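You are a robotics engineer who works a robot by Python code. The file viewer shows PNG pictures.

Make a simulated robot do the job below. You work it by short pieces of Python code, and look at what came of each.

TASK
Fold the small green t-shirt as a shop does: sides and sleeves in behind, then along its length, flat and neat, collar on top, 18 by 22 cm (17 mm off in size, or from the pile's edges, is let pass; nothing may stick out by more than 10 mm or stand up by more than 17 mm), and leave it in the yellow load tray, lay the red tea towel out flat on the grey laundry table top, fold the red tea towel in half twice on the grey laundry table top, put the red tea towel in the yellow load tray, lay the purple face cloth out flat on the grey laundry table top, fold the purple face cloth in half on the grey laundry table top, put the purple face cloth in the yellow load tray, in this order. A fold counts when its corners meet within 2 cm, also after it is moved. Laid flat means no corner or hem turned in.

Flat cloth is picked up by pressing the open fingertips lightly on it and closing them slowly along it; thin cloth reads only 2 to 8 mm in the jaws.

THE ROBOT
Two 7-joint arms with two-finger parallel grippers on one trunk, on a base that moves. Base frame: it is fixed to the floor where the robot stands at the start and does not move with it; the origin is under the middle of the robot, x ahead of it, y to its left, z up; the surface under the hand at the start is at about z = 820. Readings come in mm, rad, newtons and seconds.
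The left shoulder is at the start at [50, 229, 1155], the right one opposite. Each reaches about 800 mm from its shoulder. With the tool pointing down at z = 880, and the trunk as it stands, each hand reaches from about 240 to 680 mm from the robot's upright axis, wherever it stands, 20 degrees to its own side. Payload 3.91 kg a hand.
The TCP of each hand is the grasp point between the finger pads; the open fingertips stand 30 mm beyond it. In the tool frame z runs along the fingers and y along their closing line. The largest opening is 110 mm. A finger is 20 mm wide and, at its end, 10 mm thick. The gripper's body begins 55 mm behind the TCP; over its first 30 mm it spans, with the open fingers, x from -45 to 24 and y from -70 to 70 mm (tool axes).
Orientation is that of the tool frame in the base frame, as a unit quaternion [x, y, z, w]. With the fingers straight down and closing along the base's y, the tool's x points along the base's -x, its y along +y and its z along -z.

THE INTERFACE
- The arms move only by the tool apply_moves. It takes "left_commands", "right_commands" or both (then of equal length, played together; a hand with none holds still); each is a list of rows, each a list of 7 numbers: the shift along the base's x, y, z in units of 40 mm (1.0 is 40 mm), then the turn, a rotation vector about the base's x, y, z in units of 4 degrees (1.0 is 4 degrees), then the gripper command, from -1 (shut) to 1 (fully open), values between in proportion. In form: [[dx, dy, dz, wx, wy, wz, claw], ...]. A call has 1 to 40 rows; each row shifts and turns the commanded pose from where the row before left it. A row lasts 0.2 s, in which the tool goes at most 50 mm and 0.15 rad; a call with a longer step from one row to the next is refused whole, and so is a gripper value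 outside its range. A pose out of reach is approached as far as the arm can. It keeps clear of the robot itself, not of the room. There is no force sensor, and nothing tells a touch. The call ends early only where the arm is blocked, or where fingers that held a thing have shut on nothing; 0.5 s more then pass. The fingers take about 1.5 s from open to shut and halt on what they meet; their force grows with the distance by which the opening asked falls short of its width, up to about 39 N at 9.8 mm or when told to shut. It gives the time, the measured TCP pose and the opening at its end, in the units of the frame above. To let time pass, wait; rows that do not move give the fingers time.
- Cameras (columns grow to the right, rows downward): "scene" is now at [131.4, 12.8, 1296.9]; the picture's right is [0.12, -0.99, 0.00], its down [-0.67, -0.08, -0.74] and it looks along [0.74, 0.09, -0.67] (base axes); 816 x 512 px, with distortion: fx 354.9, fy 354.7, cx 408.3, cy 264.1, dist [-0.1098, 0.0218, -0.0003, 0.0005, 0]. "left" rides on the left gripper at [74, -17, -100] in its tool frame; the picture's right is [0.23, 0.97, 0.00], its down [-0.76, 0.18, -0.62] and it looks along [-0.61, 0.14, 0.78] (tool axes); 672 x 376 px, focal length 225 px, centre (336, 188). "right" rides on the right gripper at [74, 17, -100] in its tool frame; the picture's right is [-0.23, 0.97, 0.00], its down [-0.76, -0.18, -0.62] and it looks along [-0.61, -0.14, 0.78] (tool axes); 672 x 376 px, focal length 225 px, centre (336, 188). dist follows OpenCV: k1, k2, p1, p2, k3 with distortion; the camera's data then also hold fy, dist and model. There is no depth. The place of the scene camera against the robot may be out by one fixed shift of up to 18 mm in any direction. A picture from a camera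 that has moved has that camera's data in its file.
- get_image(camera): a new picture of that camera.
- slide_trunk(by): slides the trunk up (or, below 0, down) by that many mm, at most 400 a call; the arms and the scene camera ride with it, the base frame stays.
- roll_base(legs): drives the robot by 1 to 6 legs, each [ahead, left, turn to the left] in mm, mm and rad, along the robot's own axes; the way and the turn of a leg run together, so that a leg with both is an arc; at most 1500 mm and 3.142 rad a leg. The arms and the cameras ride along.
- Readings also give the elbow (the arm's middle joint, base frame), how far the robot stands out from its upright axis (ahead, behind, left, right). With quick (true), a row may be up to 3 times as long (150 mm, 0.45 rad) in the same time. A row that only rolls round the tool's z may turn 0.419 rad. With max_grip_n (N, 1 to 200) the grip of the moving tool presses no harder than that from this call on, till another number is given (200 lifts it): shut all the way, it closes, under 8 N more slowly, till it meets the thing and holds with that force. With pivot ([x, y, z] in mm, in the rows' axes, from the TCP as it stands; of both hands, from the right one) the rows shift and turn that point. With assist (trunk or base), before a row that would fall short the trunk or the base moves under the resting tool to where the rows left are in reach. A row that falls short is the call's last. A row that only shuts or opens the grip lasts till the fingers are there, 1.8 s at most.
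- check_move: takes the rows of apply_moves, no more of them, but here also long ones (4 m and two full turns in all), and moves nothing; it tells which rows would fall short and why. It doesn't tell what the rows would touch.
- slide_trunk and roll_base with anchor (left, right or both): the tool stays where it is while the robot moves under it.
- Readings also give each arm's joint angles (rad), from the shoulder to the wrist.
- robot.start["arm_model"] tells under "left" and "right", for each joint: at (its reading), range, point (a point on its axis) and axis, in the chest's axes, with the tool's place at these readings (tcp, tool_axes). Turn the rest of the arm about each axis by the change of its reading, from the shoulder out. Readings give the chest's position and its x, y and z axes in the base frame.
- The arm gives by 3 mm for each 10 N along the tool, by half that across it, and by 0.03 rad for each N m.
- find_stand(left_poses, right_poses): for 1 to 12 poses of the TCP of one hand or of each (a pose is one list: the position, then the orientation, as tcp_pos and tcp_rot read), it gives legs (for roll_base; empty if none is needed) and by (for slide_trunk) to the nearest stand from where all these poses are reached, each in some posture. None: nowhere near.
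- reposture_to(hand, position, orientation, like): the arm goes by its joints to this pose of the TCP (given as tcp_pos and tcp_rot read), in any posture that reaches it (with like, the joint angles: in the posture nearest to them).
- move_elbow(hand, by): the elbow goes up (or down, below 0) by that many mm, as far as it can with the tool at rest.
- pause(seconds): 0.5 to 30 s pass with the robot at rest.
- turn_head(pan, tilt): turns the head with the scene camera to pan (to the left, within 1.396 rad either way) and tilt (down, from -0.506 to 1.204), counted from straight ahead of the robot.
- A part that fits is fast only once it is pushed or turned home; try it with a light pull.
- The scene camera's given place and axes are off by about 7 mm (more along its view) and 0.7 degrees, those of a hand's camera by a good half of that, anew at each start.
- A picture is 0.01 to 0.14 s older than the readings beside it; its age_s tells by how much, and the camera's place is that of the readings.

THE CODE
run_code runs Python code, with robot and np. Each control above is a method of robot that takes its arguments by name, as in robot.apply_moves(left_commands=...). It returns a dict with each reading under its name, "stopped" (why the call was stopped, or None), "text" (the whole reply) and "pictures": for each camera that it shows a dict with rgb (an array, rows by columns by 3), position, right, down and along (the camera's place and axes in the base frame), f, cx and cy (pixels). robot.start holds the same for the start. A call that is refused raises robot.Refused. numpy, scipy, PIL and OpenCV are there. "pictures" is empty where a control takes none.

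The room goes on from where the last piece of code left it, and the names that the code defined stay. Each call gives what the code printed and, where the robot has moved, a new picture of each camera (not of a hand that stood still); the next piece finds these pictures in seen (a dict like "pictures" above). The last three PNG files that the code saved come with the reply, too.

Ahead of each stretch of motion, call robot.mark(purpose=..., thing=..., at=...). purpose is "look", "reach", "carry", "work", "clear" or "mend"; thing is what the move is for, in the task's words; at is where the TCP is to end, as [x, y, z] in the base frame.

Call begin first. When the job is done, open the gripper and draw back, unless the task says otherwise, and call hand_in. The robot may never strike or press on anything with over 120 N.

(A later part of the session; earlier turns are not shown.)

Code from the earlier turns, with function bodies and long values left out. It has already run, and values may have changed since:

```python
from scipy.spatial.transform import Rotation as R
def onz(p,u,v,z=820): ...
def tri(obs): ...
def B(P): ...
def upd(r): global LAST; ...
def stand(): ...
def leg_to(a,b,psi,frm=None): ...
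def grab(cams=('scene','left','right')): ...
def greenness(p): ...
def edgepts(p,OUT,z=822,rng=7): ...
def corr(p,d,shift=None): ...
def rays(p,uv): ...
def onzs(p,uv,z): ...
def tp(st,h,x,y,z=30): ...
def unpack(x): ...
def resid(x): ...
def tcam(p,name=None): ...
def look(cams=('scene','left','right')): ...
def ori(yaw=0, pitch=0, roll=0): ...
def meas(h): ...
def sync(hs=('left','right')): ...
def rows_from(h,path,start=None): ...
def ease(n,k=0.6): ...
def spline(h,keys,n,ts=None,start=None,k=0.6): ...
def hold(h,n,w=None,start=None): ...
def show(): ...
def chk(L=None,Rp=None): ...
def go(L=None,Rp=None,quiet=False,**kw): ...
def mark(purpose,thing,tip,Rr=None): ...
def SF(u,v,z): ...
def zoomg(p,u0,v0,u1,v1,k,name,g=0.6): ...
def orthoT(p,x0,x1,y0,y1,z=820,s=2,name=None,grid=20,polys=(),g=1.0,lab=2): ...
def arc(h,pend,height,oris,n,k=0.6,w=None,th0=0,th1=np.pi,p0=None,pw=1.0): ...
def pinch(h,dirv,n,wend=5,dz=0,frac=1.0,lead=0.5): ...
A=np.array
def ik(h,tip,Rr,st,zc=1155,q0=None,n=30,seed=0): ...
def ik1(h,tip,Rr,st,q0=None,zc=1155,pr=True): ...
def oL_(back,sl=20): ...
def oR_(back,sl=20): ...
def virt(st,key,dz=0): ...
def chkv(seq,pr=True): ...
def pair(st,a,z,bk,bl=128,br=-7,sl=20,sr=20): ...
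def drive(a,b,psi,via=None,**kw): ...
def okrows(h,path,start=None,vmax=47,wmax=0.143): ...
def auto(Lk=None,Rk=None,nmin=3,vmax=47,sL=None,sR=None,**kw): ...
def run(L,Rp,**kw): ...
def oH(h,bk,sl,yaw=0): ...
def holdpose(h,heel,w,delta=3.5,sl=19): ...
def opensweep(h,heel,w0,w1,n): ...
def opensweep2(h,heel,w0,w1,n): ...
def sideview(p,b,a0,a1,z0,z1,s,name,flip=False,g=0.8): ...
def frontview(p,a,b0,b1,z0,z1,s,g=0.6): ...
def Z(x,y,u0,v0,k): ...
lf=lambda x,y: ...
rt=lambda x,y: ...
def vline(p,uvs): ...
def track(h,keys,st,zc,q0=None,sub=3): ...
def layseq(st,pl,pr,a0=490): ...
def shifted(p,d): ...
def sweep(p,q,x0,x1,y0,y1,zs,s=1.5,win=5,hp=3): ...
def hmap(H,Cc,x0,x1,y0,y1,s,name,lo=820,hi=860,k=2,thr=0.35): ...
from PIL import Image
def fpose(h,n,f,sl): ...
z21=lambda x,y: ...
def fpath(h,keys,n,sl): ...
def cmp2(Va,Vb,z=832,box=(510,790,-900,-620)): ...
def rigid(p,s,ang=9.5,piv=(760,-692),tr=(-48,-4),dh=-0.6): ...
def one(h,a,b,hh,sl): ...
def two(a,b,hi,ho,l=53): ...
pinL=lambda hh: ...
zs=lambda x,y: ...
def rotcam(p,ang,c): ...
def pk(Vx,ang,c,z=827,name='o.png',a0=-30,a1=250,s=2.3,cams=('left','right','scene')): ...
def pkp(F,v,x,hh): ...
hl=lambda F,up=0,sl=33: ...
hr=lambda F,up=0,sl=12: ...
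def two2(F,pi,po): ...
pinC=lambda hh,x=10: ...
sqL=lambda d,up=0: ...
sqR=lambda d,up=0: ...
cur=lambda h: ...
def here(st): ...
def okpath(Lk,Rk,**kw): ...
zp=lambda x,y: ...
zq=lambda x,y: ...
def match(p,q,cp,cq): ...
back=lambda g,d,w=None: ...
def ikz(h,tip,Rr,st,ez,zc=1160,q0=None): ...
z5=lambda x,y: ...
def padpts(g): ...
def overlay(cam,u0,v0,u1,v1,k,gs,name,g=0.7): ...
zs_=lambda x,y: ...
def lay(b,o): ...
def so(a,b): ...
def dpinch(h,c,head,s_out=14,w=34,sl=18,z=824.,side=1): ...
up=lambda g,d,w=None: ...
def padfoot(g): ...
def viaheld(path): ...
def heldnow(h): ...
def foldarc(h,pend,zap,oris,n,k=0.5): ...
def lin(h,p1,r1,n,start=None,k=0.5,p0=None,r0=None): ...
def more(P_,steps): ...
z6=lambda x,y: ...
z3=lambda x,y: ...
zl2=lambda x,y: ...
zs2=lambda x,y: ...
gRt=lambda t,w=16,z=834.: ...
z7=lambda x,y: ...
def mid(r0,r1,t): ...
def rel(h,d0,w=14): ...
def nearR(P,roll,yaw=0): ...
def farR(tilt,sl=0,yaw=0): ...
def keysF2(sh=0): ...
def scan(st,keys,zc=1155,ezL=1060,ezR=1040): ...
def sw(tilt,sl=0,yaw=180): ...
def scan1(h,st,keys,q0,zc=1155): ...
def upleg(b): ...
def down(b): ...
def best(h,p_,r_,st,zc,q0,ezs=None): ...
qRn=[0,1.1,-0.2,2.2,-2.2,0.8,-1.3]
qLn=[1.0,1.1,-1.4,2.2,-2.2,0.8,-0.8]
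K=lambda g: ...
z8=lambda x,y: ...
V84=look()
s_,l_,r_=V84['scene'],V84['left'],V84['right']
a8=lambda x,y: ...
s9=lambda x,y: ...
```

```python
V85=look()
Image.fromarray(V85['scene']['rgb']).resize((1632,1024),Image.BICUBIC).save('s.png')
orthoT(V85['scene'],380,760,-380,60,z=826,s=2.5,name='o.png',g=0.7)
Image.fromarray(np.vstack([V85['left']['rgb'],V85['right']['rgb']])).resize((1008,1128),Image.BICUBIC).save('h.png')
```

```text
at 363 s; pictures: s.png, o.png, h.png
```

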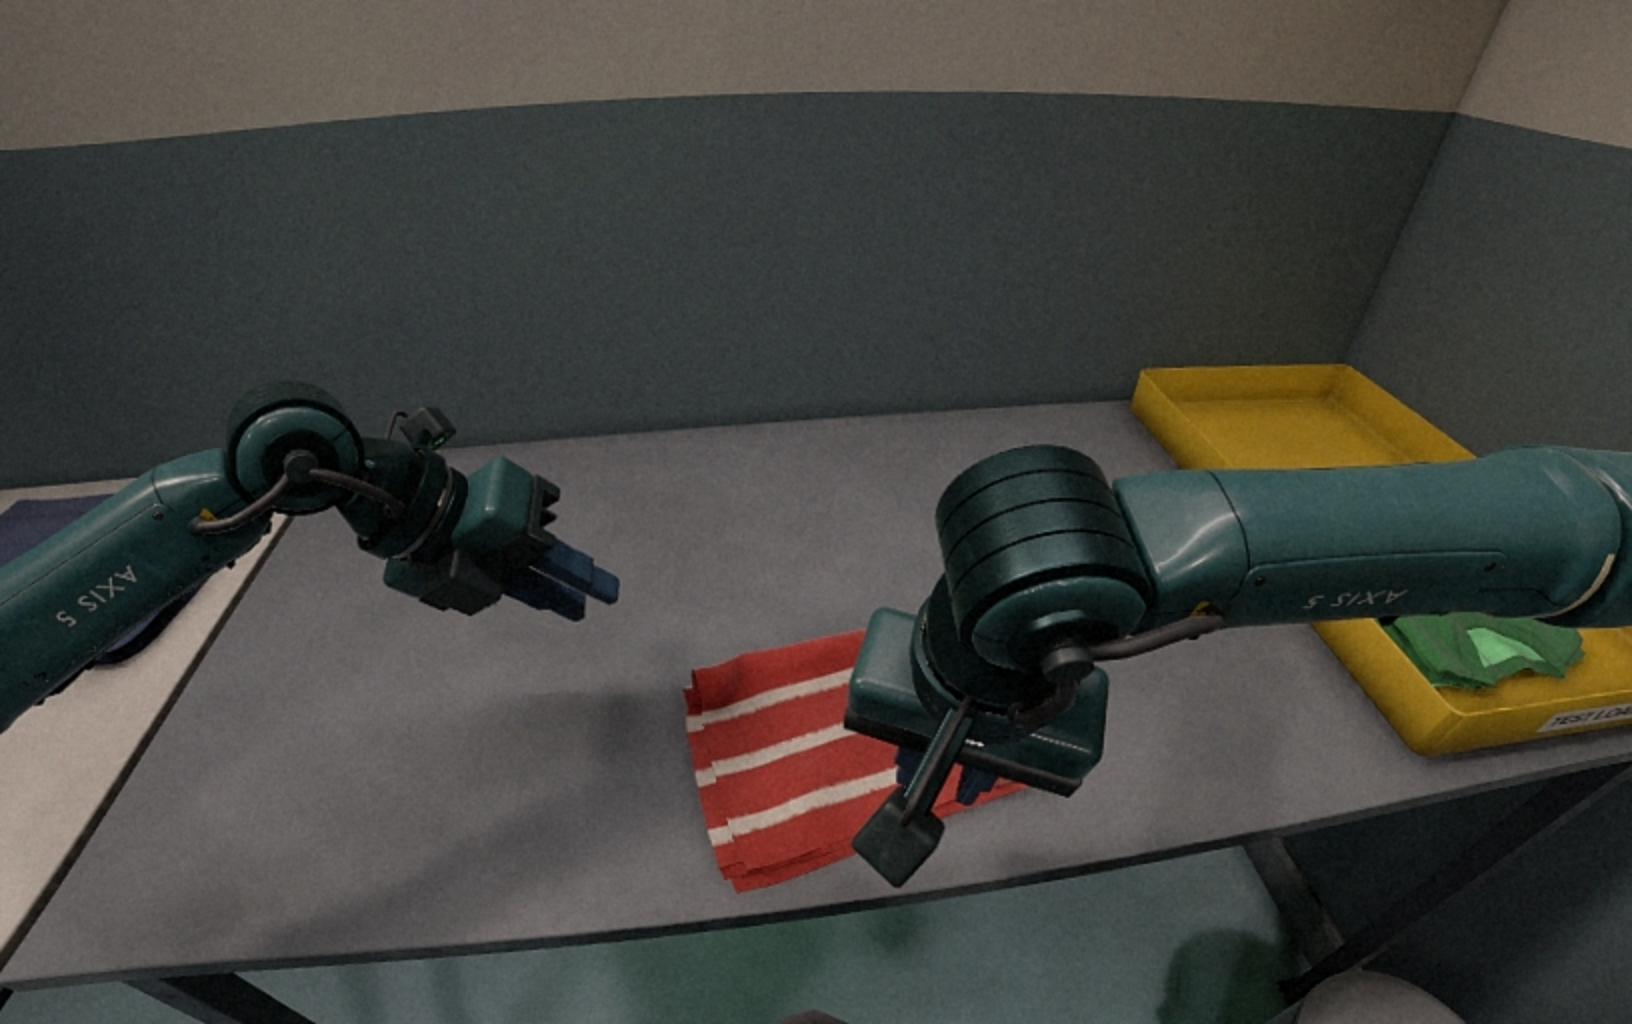

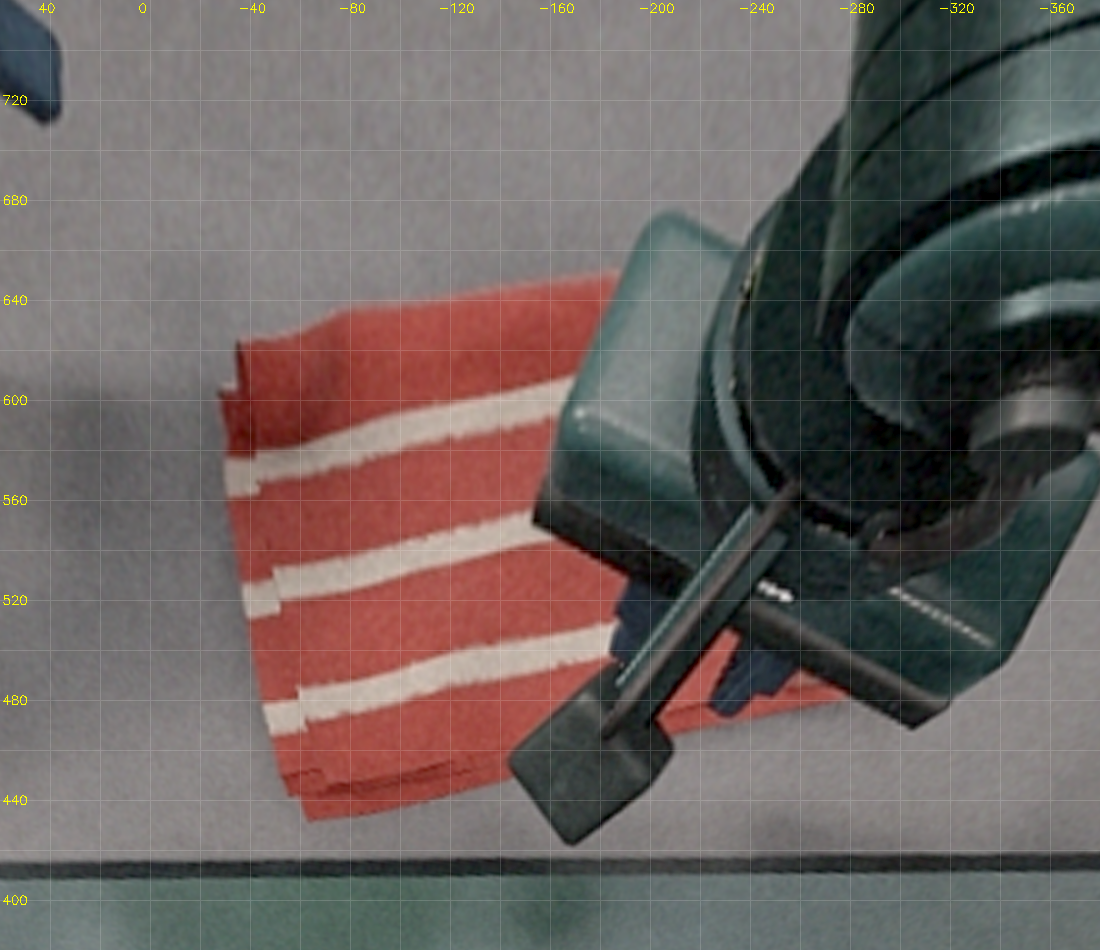

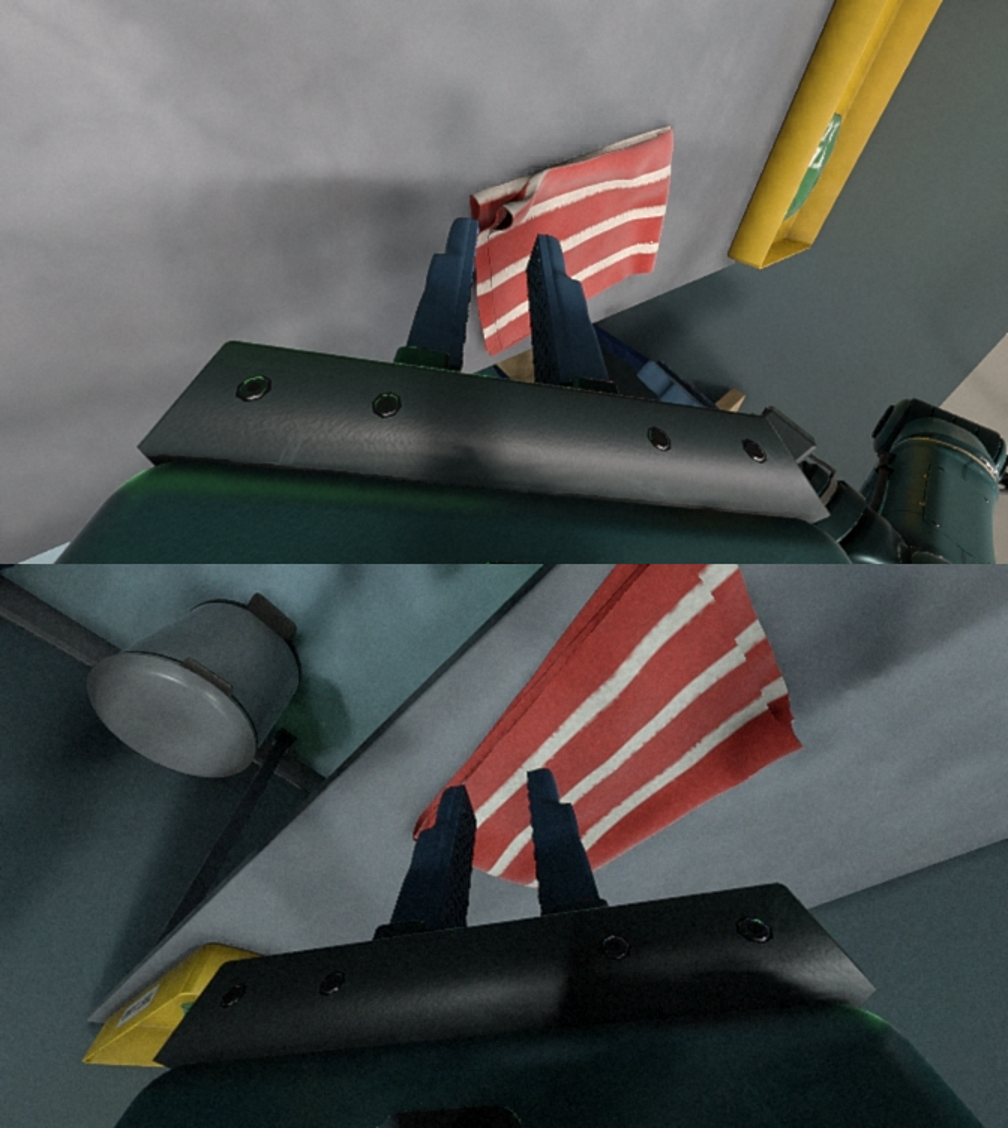

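```python
zoomg(V85['left'],300,70,470,250,6,'a.png',g=0.8)
zoomg(V85['right'],380,0,560,190,6,'b.png',g=0.7)
zoomg(V85['scene'],330,310,450,455,8,'c.png',g=0.6)
```

```text
at 363 s; pictures: a.png, b.png, c.png
```

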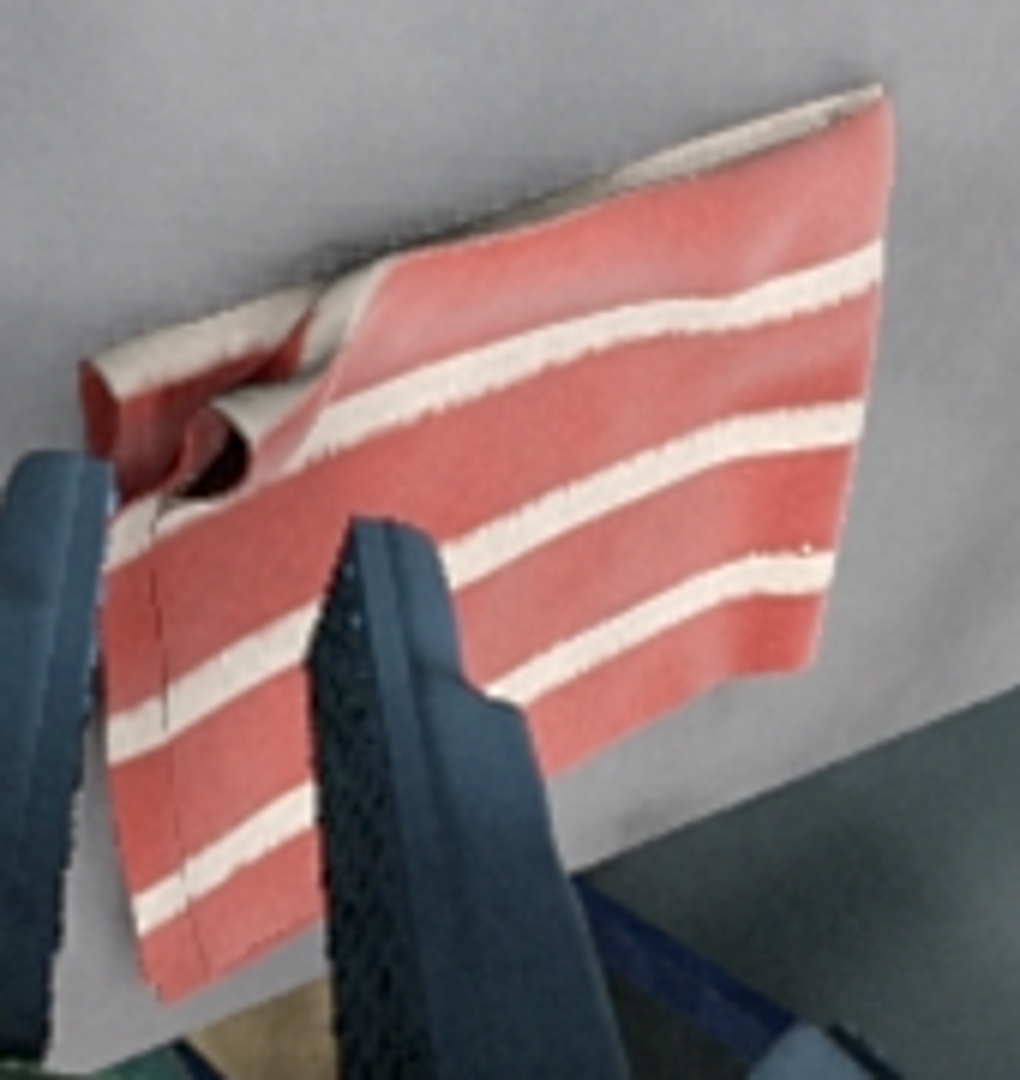

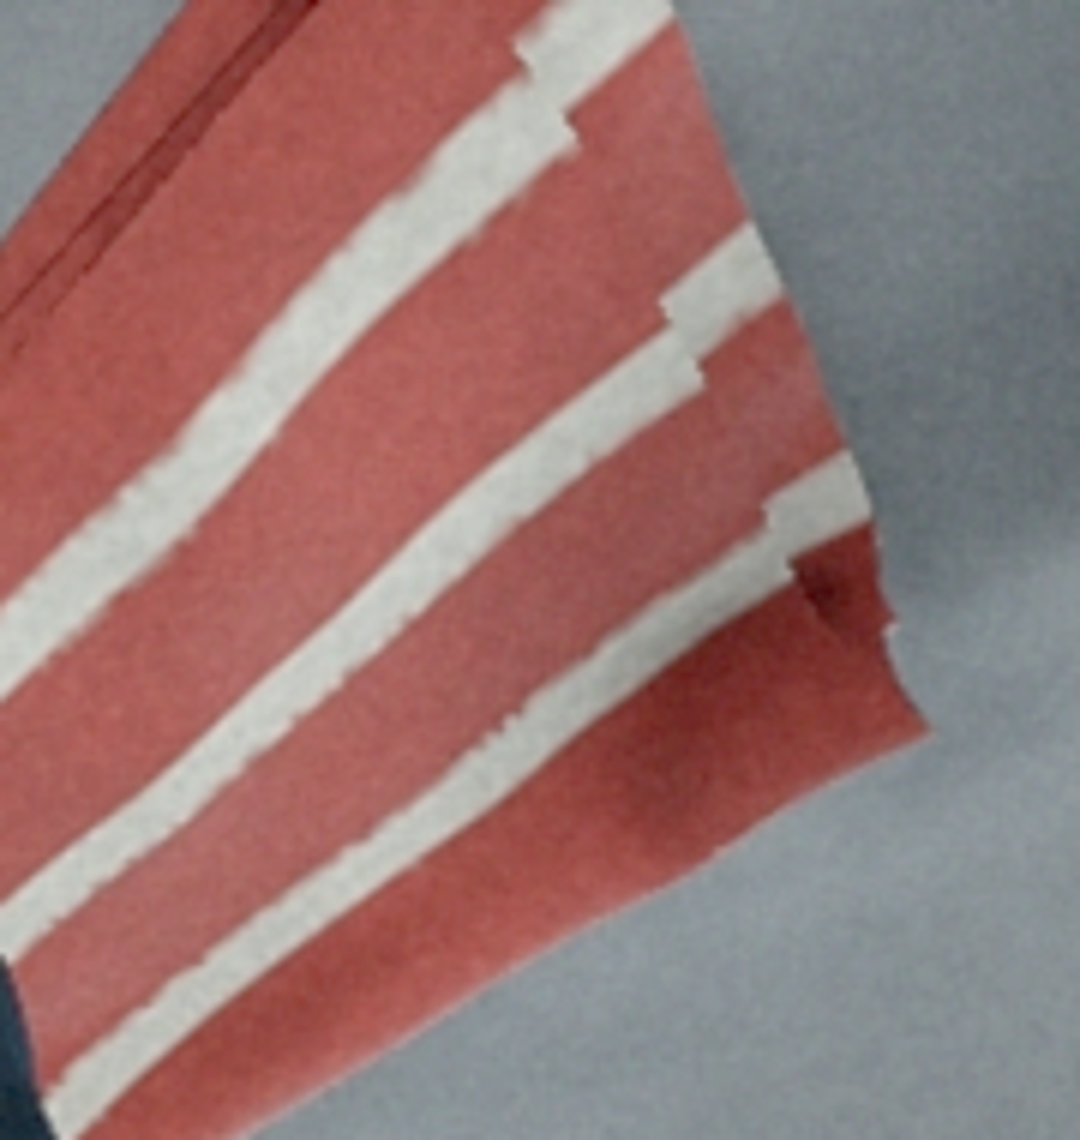

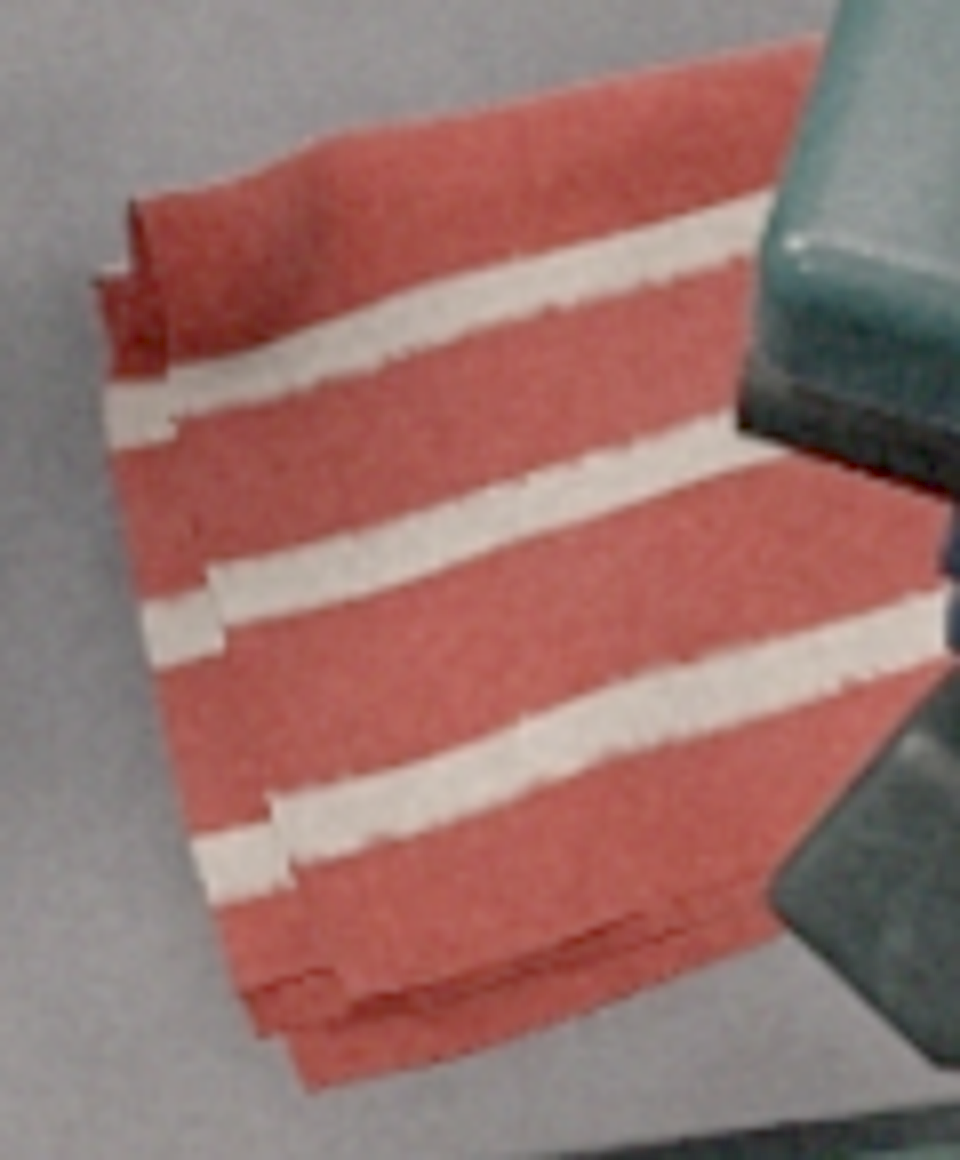

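```python
sc,lc,rc=V85['scene'],V85['left'],V85['right']
print('top curl',tri([(lc,*Z(250,440,300,70,6)),(rc,*Z(928,735,380,0,6)),(sc,*Z(138,205,330,310,8))]))
print('bottom curl',tri([(lc,*Z(120,398,300,70,6)),(rc,*Z(893,628,380,0,6)),(sc,*Z(102,278,330,310,8))]))
print('kink',tri([(lc,*Z(392,265,300,70,6)),(sc,*Z(335,137,330,310,8))]))
print('stripe3 top end',tri([(rc,*Z(793,572,380,0,6)),(sc,*Z(170,370,330,310,8))]))
print('stripe3 low end',tri([(rc,*Z(870,520,380,0,6)),(sc,*Z(105,385,330,310,8))]))
```

```text
top curl (array([597.9, -40.5, 858. ]), [array([-1.3,  1.1]), array([-1. , -0.2]), array([ 0.3, -1.2])])
bottom curl (array([599.8, -30. , 832.5]), [array([-1. ,  0.8]), array([-0.9,  0.3]), array([ 0.1, -0.7])])
kink (array([623.8, -80.8, 843.3]), [array([-2.3,  1.4]), array([ 1. , -1.5])])
stripe3 top end (array([574.4, -43.2, 832.2]), [array([-0. ,  0.1]), array([-0. ,  0.1])])
stripe3 low end (array([573.2, -30.6, 831.5]), [array([ 0.1, -0.4]), array([ 0.1, -0.2])])
at 363 s; pictures: none, as the robot has not moved
```

```python
ph=np.radians(14);U_=A([-np.sin(ph),np.cos(ph),0]);V_=A([np.cos(ph),np.sin(ph),0])
uv=lambda u,v,z:U_*u+V_*v+[0,0,z]
Rs=oH('left',-5,8,14);n_=Rs.apply([0,1,0]);n_*=np.sign(n_@V_);print(n_,Rs.apply([0,0,1]))
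P0=uv(-196,518,827.3)
gS=lambda w:(P0+n_*(w/2+5),Rs,w)
Rr_=oH('right',0,12,14);gRp=(uv(-378,464,831.5),Rr_,13)
Lk=[(gS(14)[0]+[0,8,45],Rs,14),gS(14)]
Rk=[up(gRp,55),up(gRp,35)]
L,Rp=auto(Lk,Rk,nmin=8)
ws=[14,22,32,42,52,58,58]
L2=[(gS((w+wp)/2)[0],Rs,w) for wp,w in zip([14]+ws[:-1],ws)]
L3=[up(gS(58),5),up(gS(58),20),up(gS(58),40),up(gS(58),50)]
LL=L+L2+L3;RR=Rp+hold('right',len(L2+L3),start=Rp[-1])
print(len(LL),gS(14)[0],gS(58)[0],gRp[0]);chk(LL,RR)
orthoT(V85['scene'],380,760,-380,60,z=828,s=2.5,name='o.png',g=0.7,polys=padfoot(gS(14))+padfoot(gS(58))+padfoot(gRp));
```

```text
[1.  0.2 0.1] [ 0.1 -0.1 -1. ]
26 [561.6 -62.  828.3] [582.9 -56.7 830.3] [ 541.7 -254.5  831.5]
every row is in reach
at 363 s; pictures: scene, o.png
```

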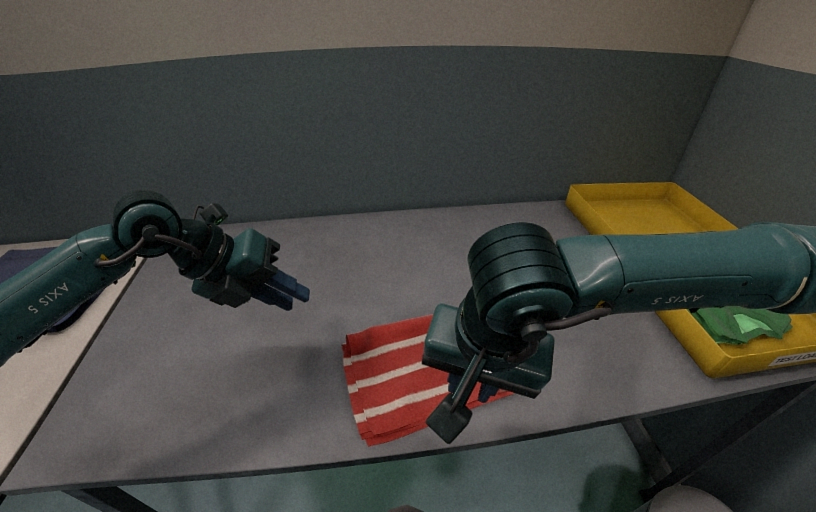

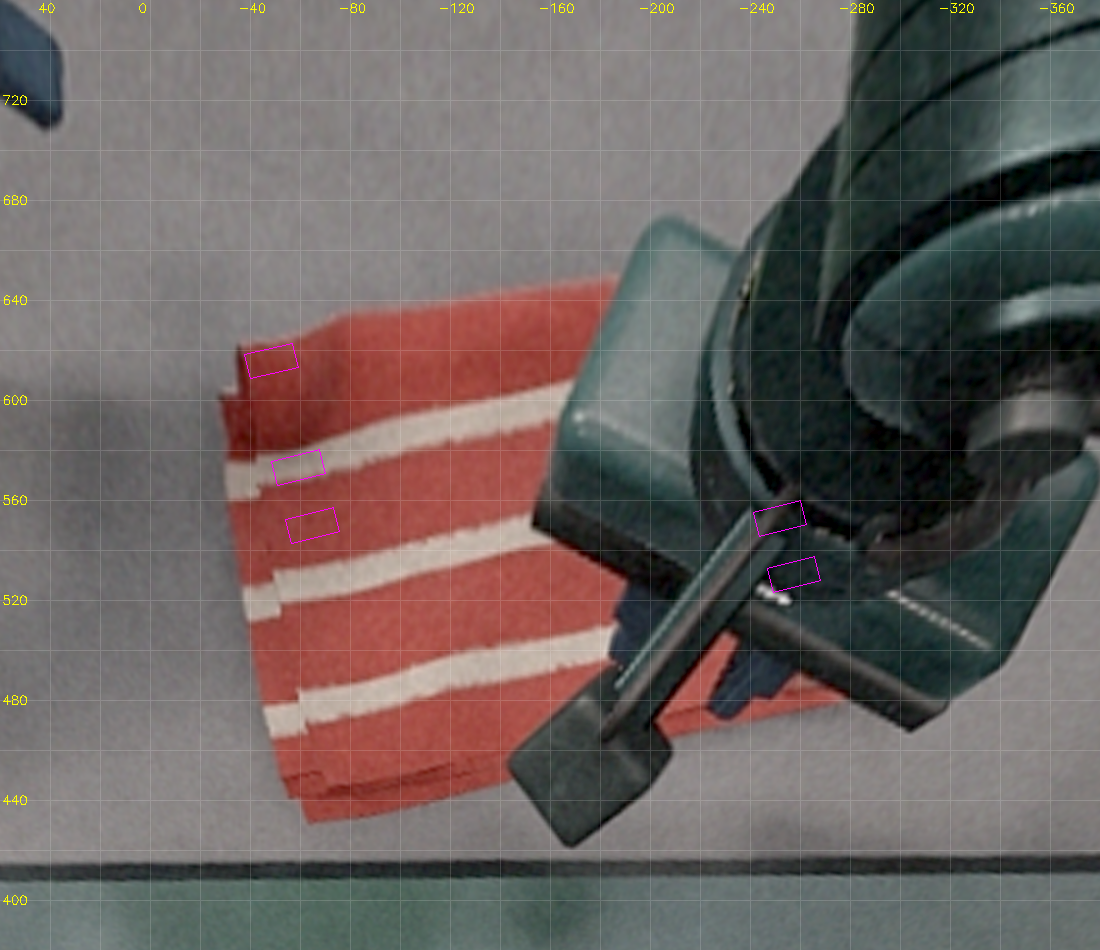

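```python
mark('work','red tea towel',gS(58)[0],Rs)
run(LL,RR)
V86=look()
zoomg(V86['left'],150,0,520,260,3,'a.png',g=0.8)
zoomg(V86['right'],150,0,520,260,3,'b.png',g=0.7)
```

```text
every row is in reach
left tip [583.2 -56.9 880.5] err [ 0.3 -0.3  0.2] rot err 0.1 w 58.4 elbow [ 468.  250. 1046.] q [1.12, 0.57, -1.2, 1.82, -2.0, 1.63, -0.01]
right tip [ 541.6 -253.5  866.7] err [-0.   1.1  0.2] rot err 0.1 w 12.6 elbow [ 337. -506. 1097.] q [1.34, 0.6, -1.48, 1.63, -1.59, 1.42, -1.0]
t 368.9 stand [105.894, -68.74, -0.188] chest z 1156.2
at 369 s; pictures: scene, right, left, a.png, b.png
```

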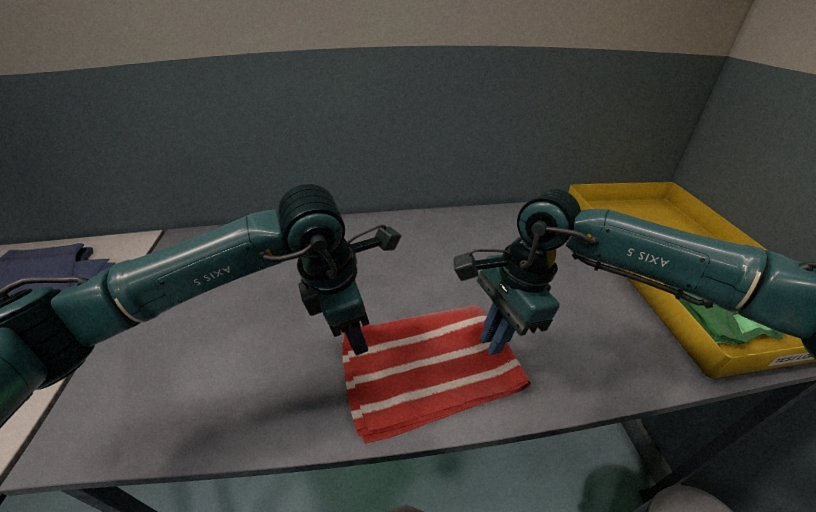

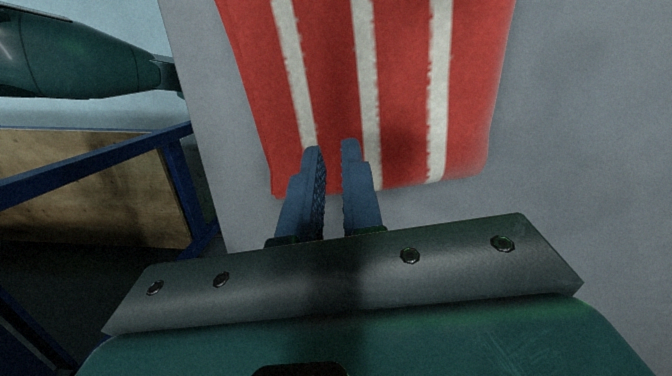

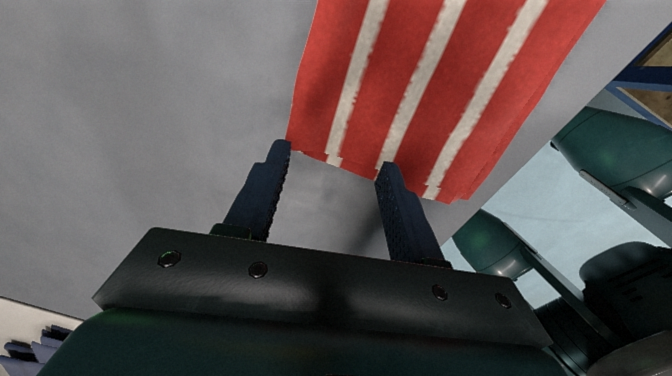

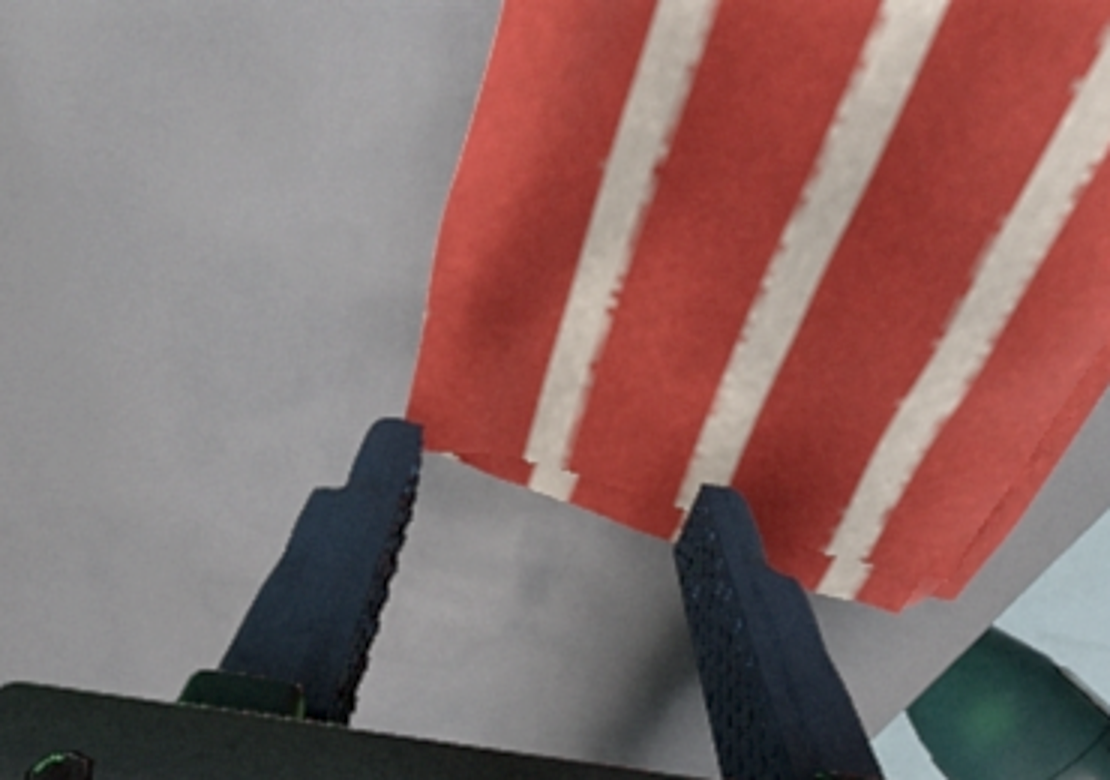

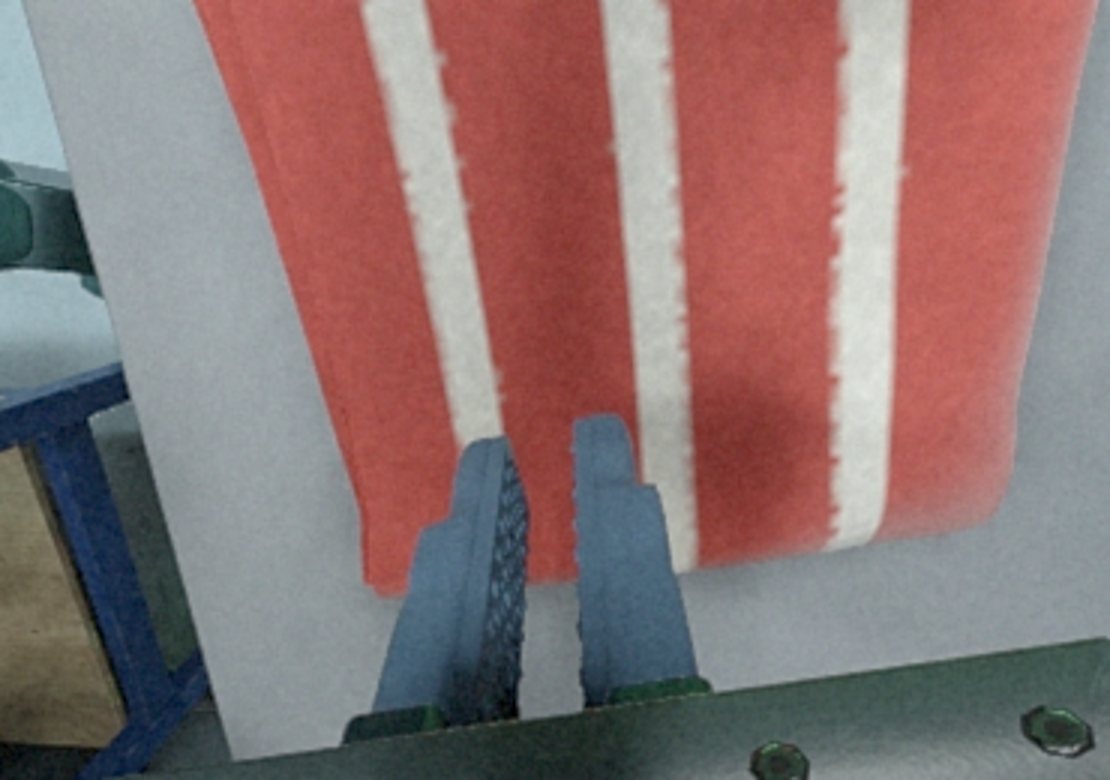

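```python
a=orthoT(V86['scene'],390,700,-330,10,z=825,s=3,g=0.7,name='o.png')
b=orthoT(V86['left'],400,660,-170,10,z=825,s=4,g=0.8,name='a.png',grid=10)
c=orthoT(V86['right'],400,700,-340,-180,z=828,s=4,g=0.8,name='b.png',grid=10)
```

```text
at 369 s; pictures: o.png, a.png, b.png
```

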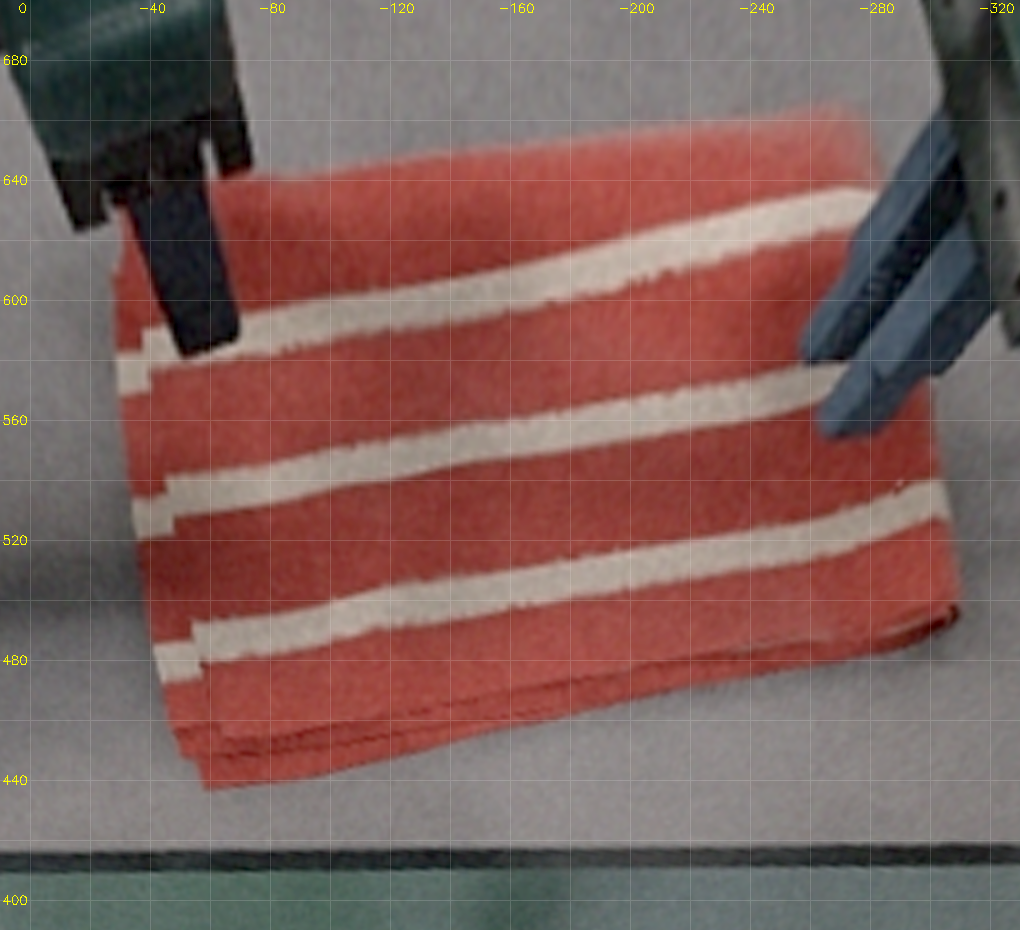

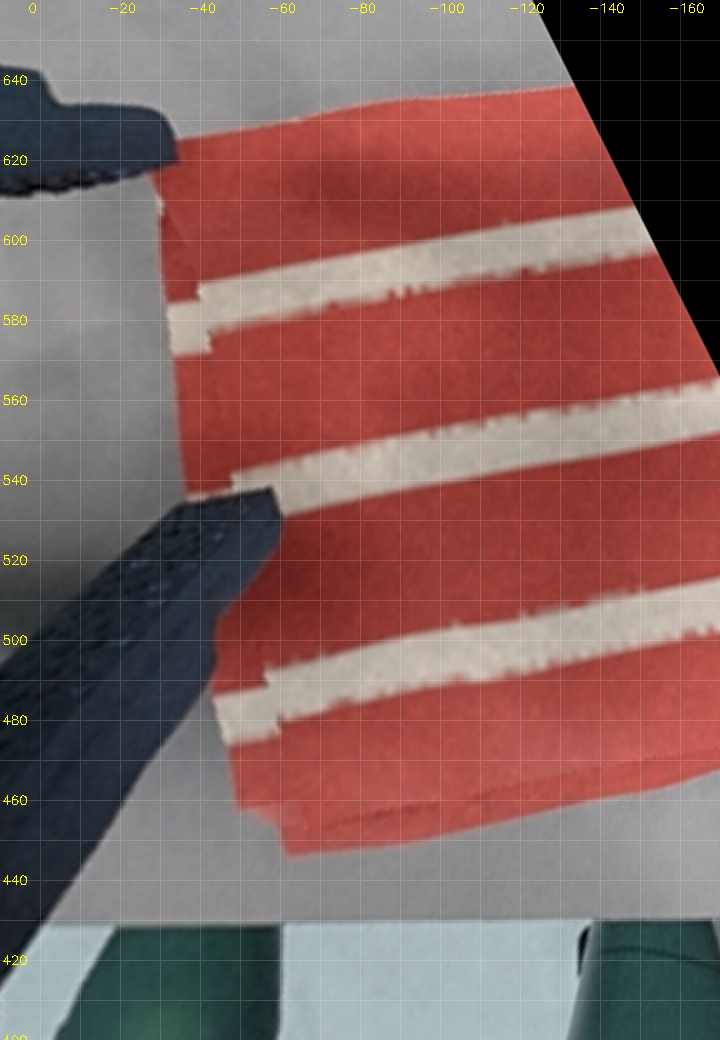

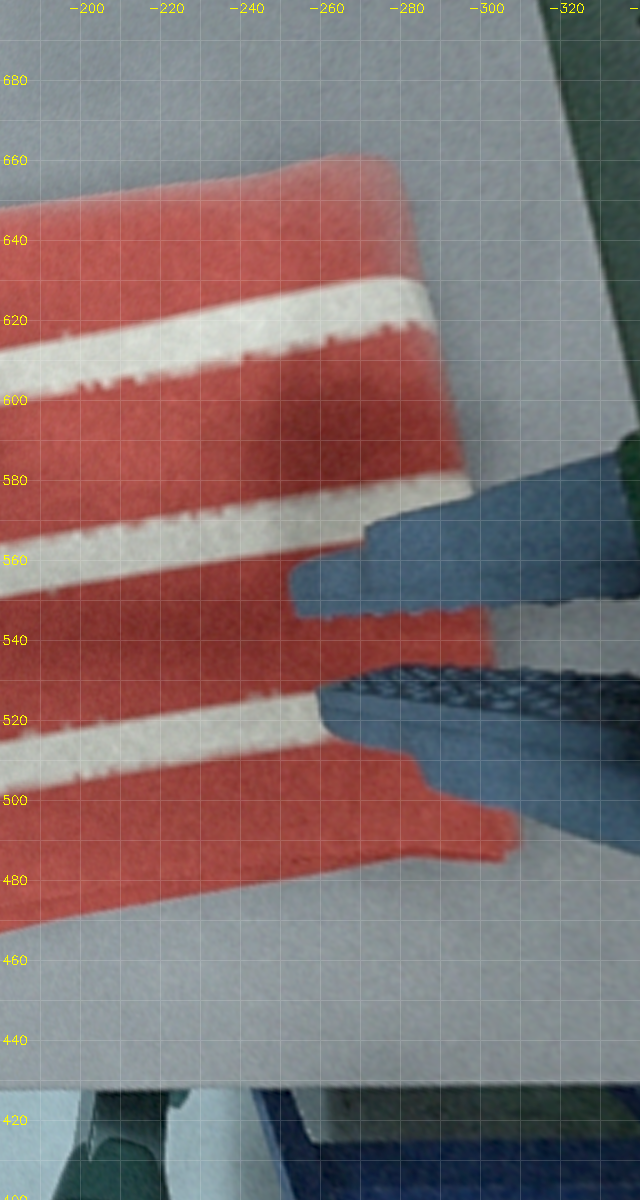

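```python
Rl_=R.from_euler('z',9,degrees=True)*sw(4,6,0)
gLp=(A([495,-58,826.]),Rl_,21)
L,_=auto([up(gLp,32)],None,nmin=8)
mark('reach','red tea towel',gLp[0],Rl_)
run(L,None)
V87=look()
zoomg(V87['left'],200,20,470,260,4,'a.png',g=0.8)
orthoT(V87['left'],410,660,-130,10,z=825,s=4.5,g=0.8,name='b.png',grid=10,polys=padfoot(gLp));
zoomg(V87['scene'],330,290,540,455,5,'c.png',g=0.6)
```

```text
every row is in reach
left tip [494.7 -57.3 858. ] err [-0.3  0.7  0. ] rot err 0.2 w 21.0 elbow [ 475.  254. 1067.] q [1.22, 0.59, -1.47, 2.08, -1.99, 1.58, -1.34]
right tip [ 541.6 -253.6  866.7] err [-0.   1.   0.2] rot err 0.1 w 12.6 elbow [ 337. -506. 1097.] q [1.34, 0.6, -1.48, 1.63, -1.59, 1.42, -1.0]
t 372.5 stand [105.894, -68.74, -0.188] chest z 1156.2
at 373 s; pictures: scene, left, a.png, b.png, c.png
```

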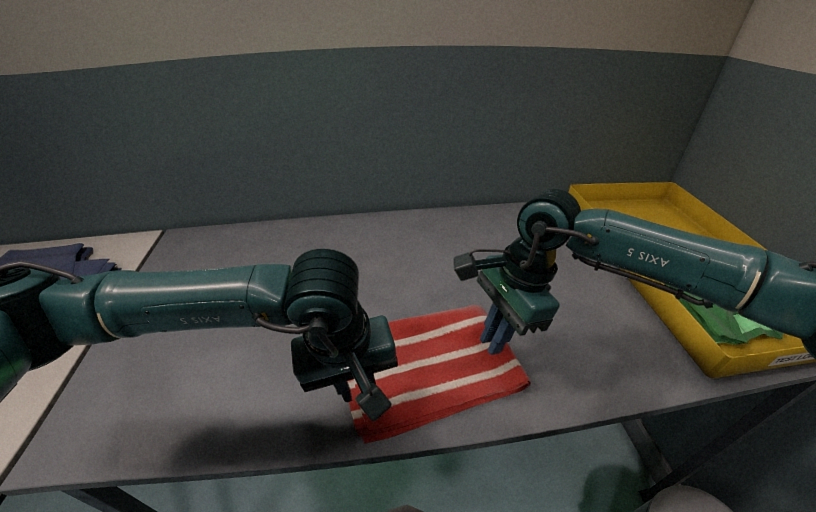

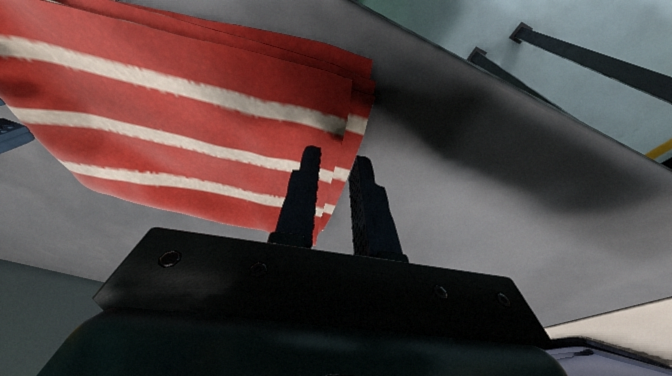

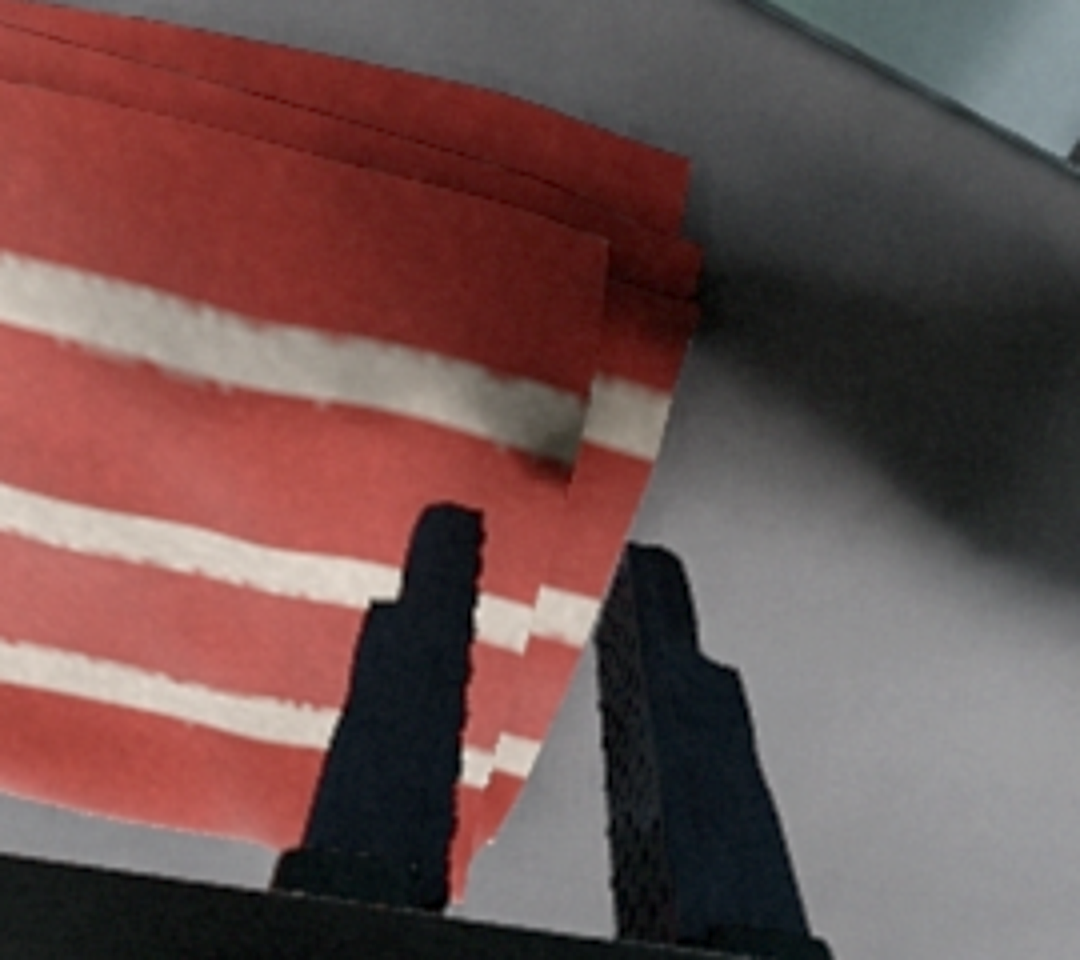

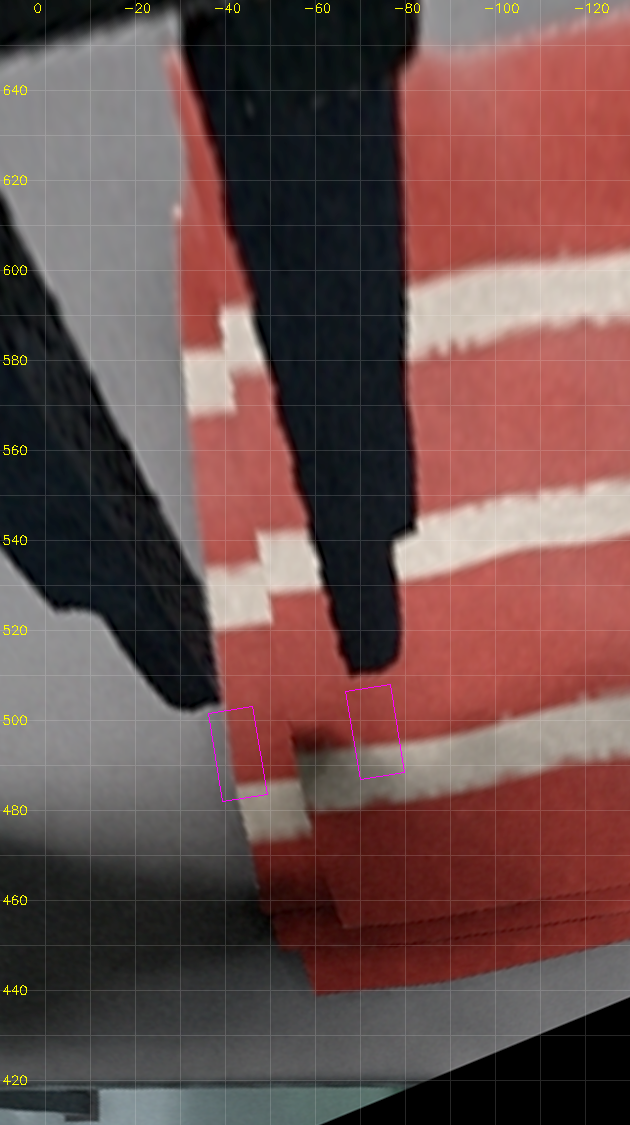

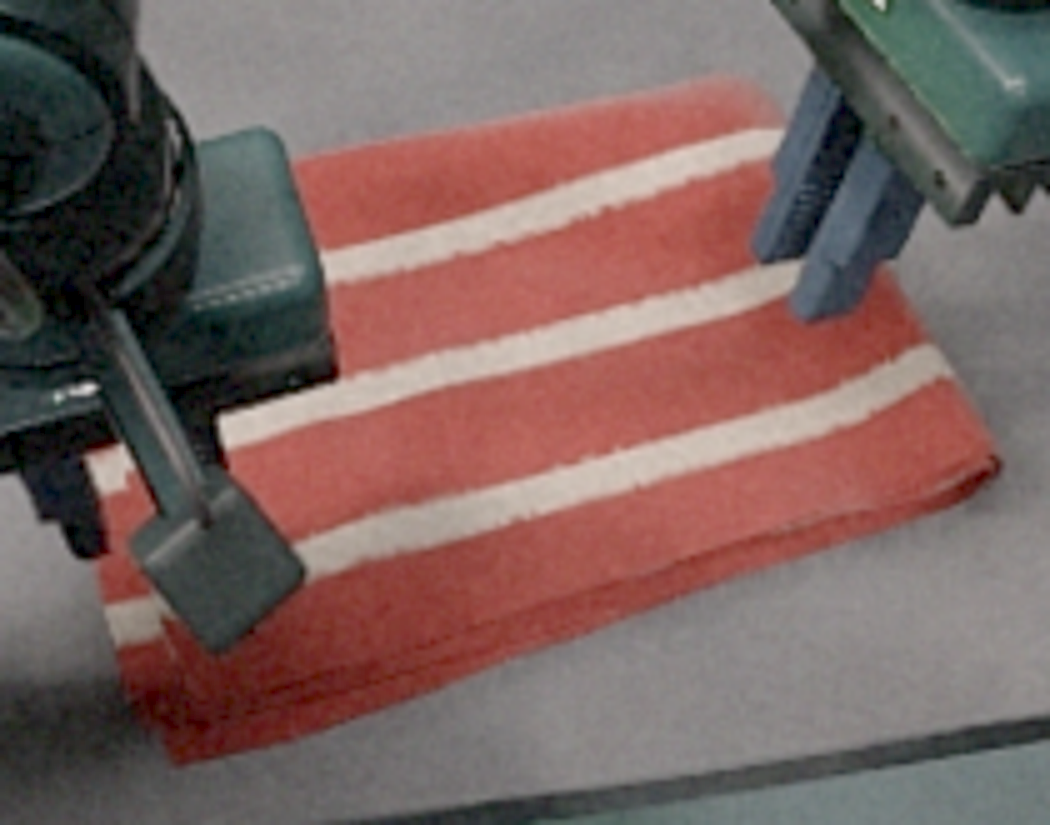

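```python
lc=V87['left']
zoomg(lc,330,45,390,135,12,'a.png',g=0.5)
cs={'NL':(689,158,821),'FL':(701,246,823),'FR':(700,303,825),'NR':(607,241,827)}
CP={k:onz(lc,*Z(x,y,200,20,4),z) for k,(x,y,z) in cs.items()};print(CP)
import itertools
print({a+b:round(np.linalg.norm(CP[a]-CP[b]),1) for a,b in itertools.combinations(CP,2)})
hd=28;Ri=oH('left',-2.2,4,hd);ni=Ri.apply([0,1,0]);ni*=np.sign(ni[0])
Pn=A([438.5,-67,819.])
gI=lambda w:(Pn+ni*(w/2+5),Ri,w)
orthoT(lc,420,520,-110,-20,z=822,s=10,g=0.5,name='b.png',grid=10,polys=padfoot(gI(40))+padfoot(gI(30)),lab=1);
```

```text
{'NL': array([439.6, -59.8, 821. ]), 'FL': array([449.4, -52.5, 823. ]), 'FR': array([456.6, -48.8, 825. ]), 'NR': array([453.4, -66.7, 827. ])}
{'NLFL': np.float64(12.4), 'NLFR': np.float64(20.7), 'NLNR': np.float64(16.5), 'FLFR': np.float64(8.4), 'FLNR': np.float64(15.3), 'FRNR': np.float64(18.3)}
at 373 s; pictures: a.png, b.png
```

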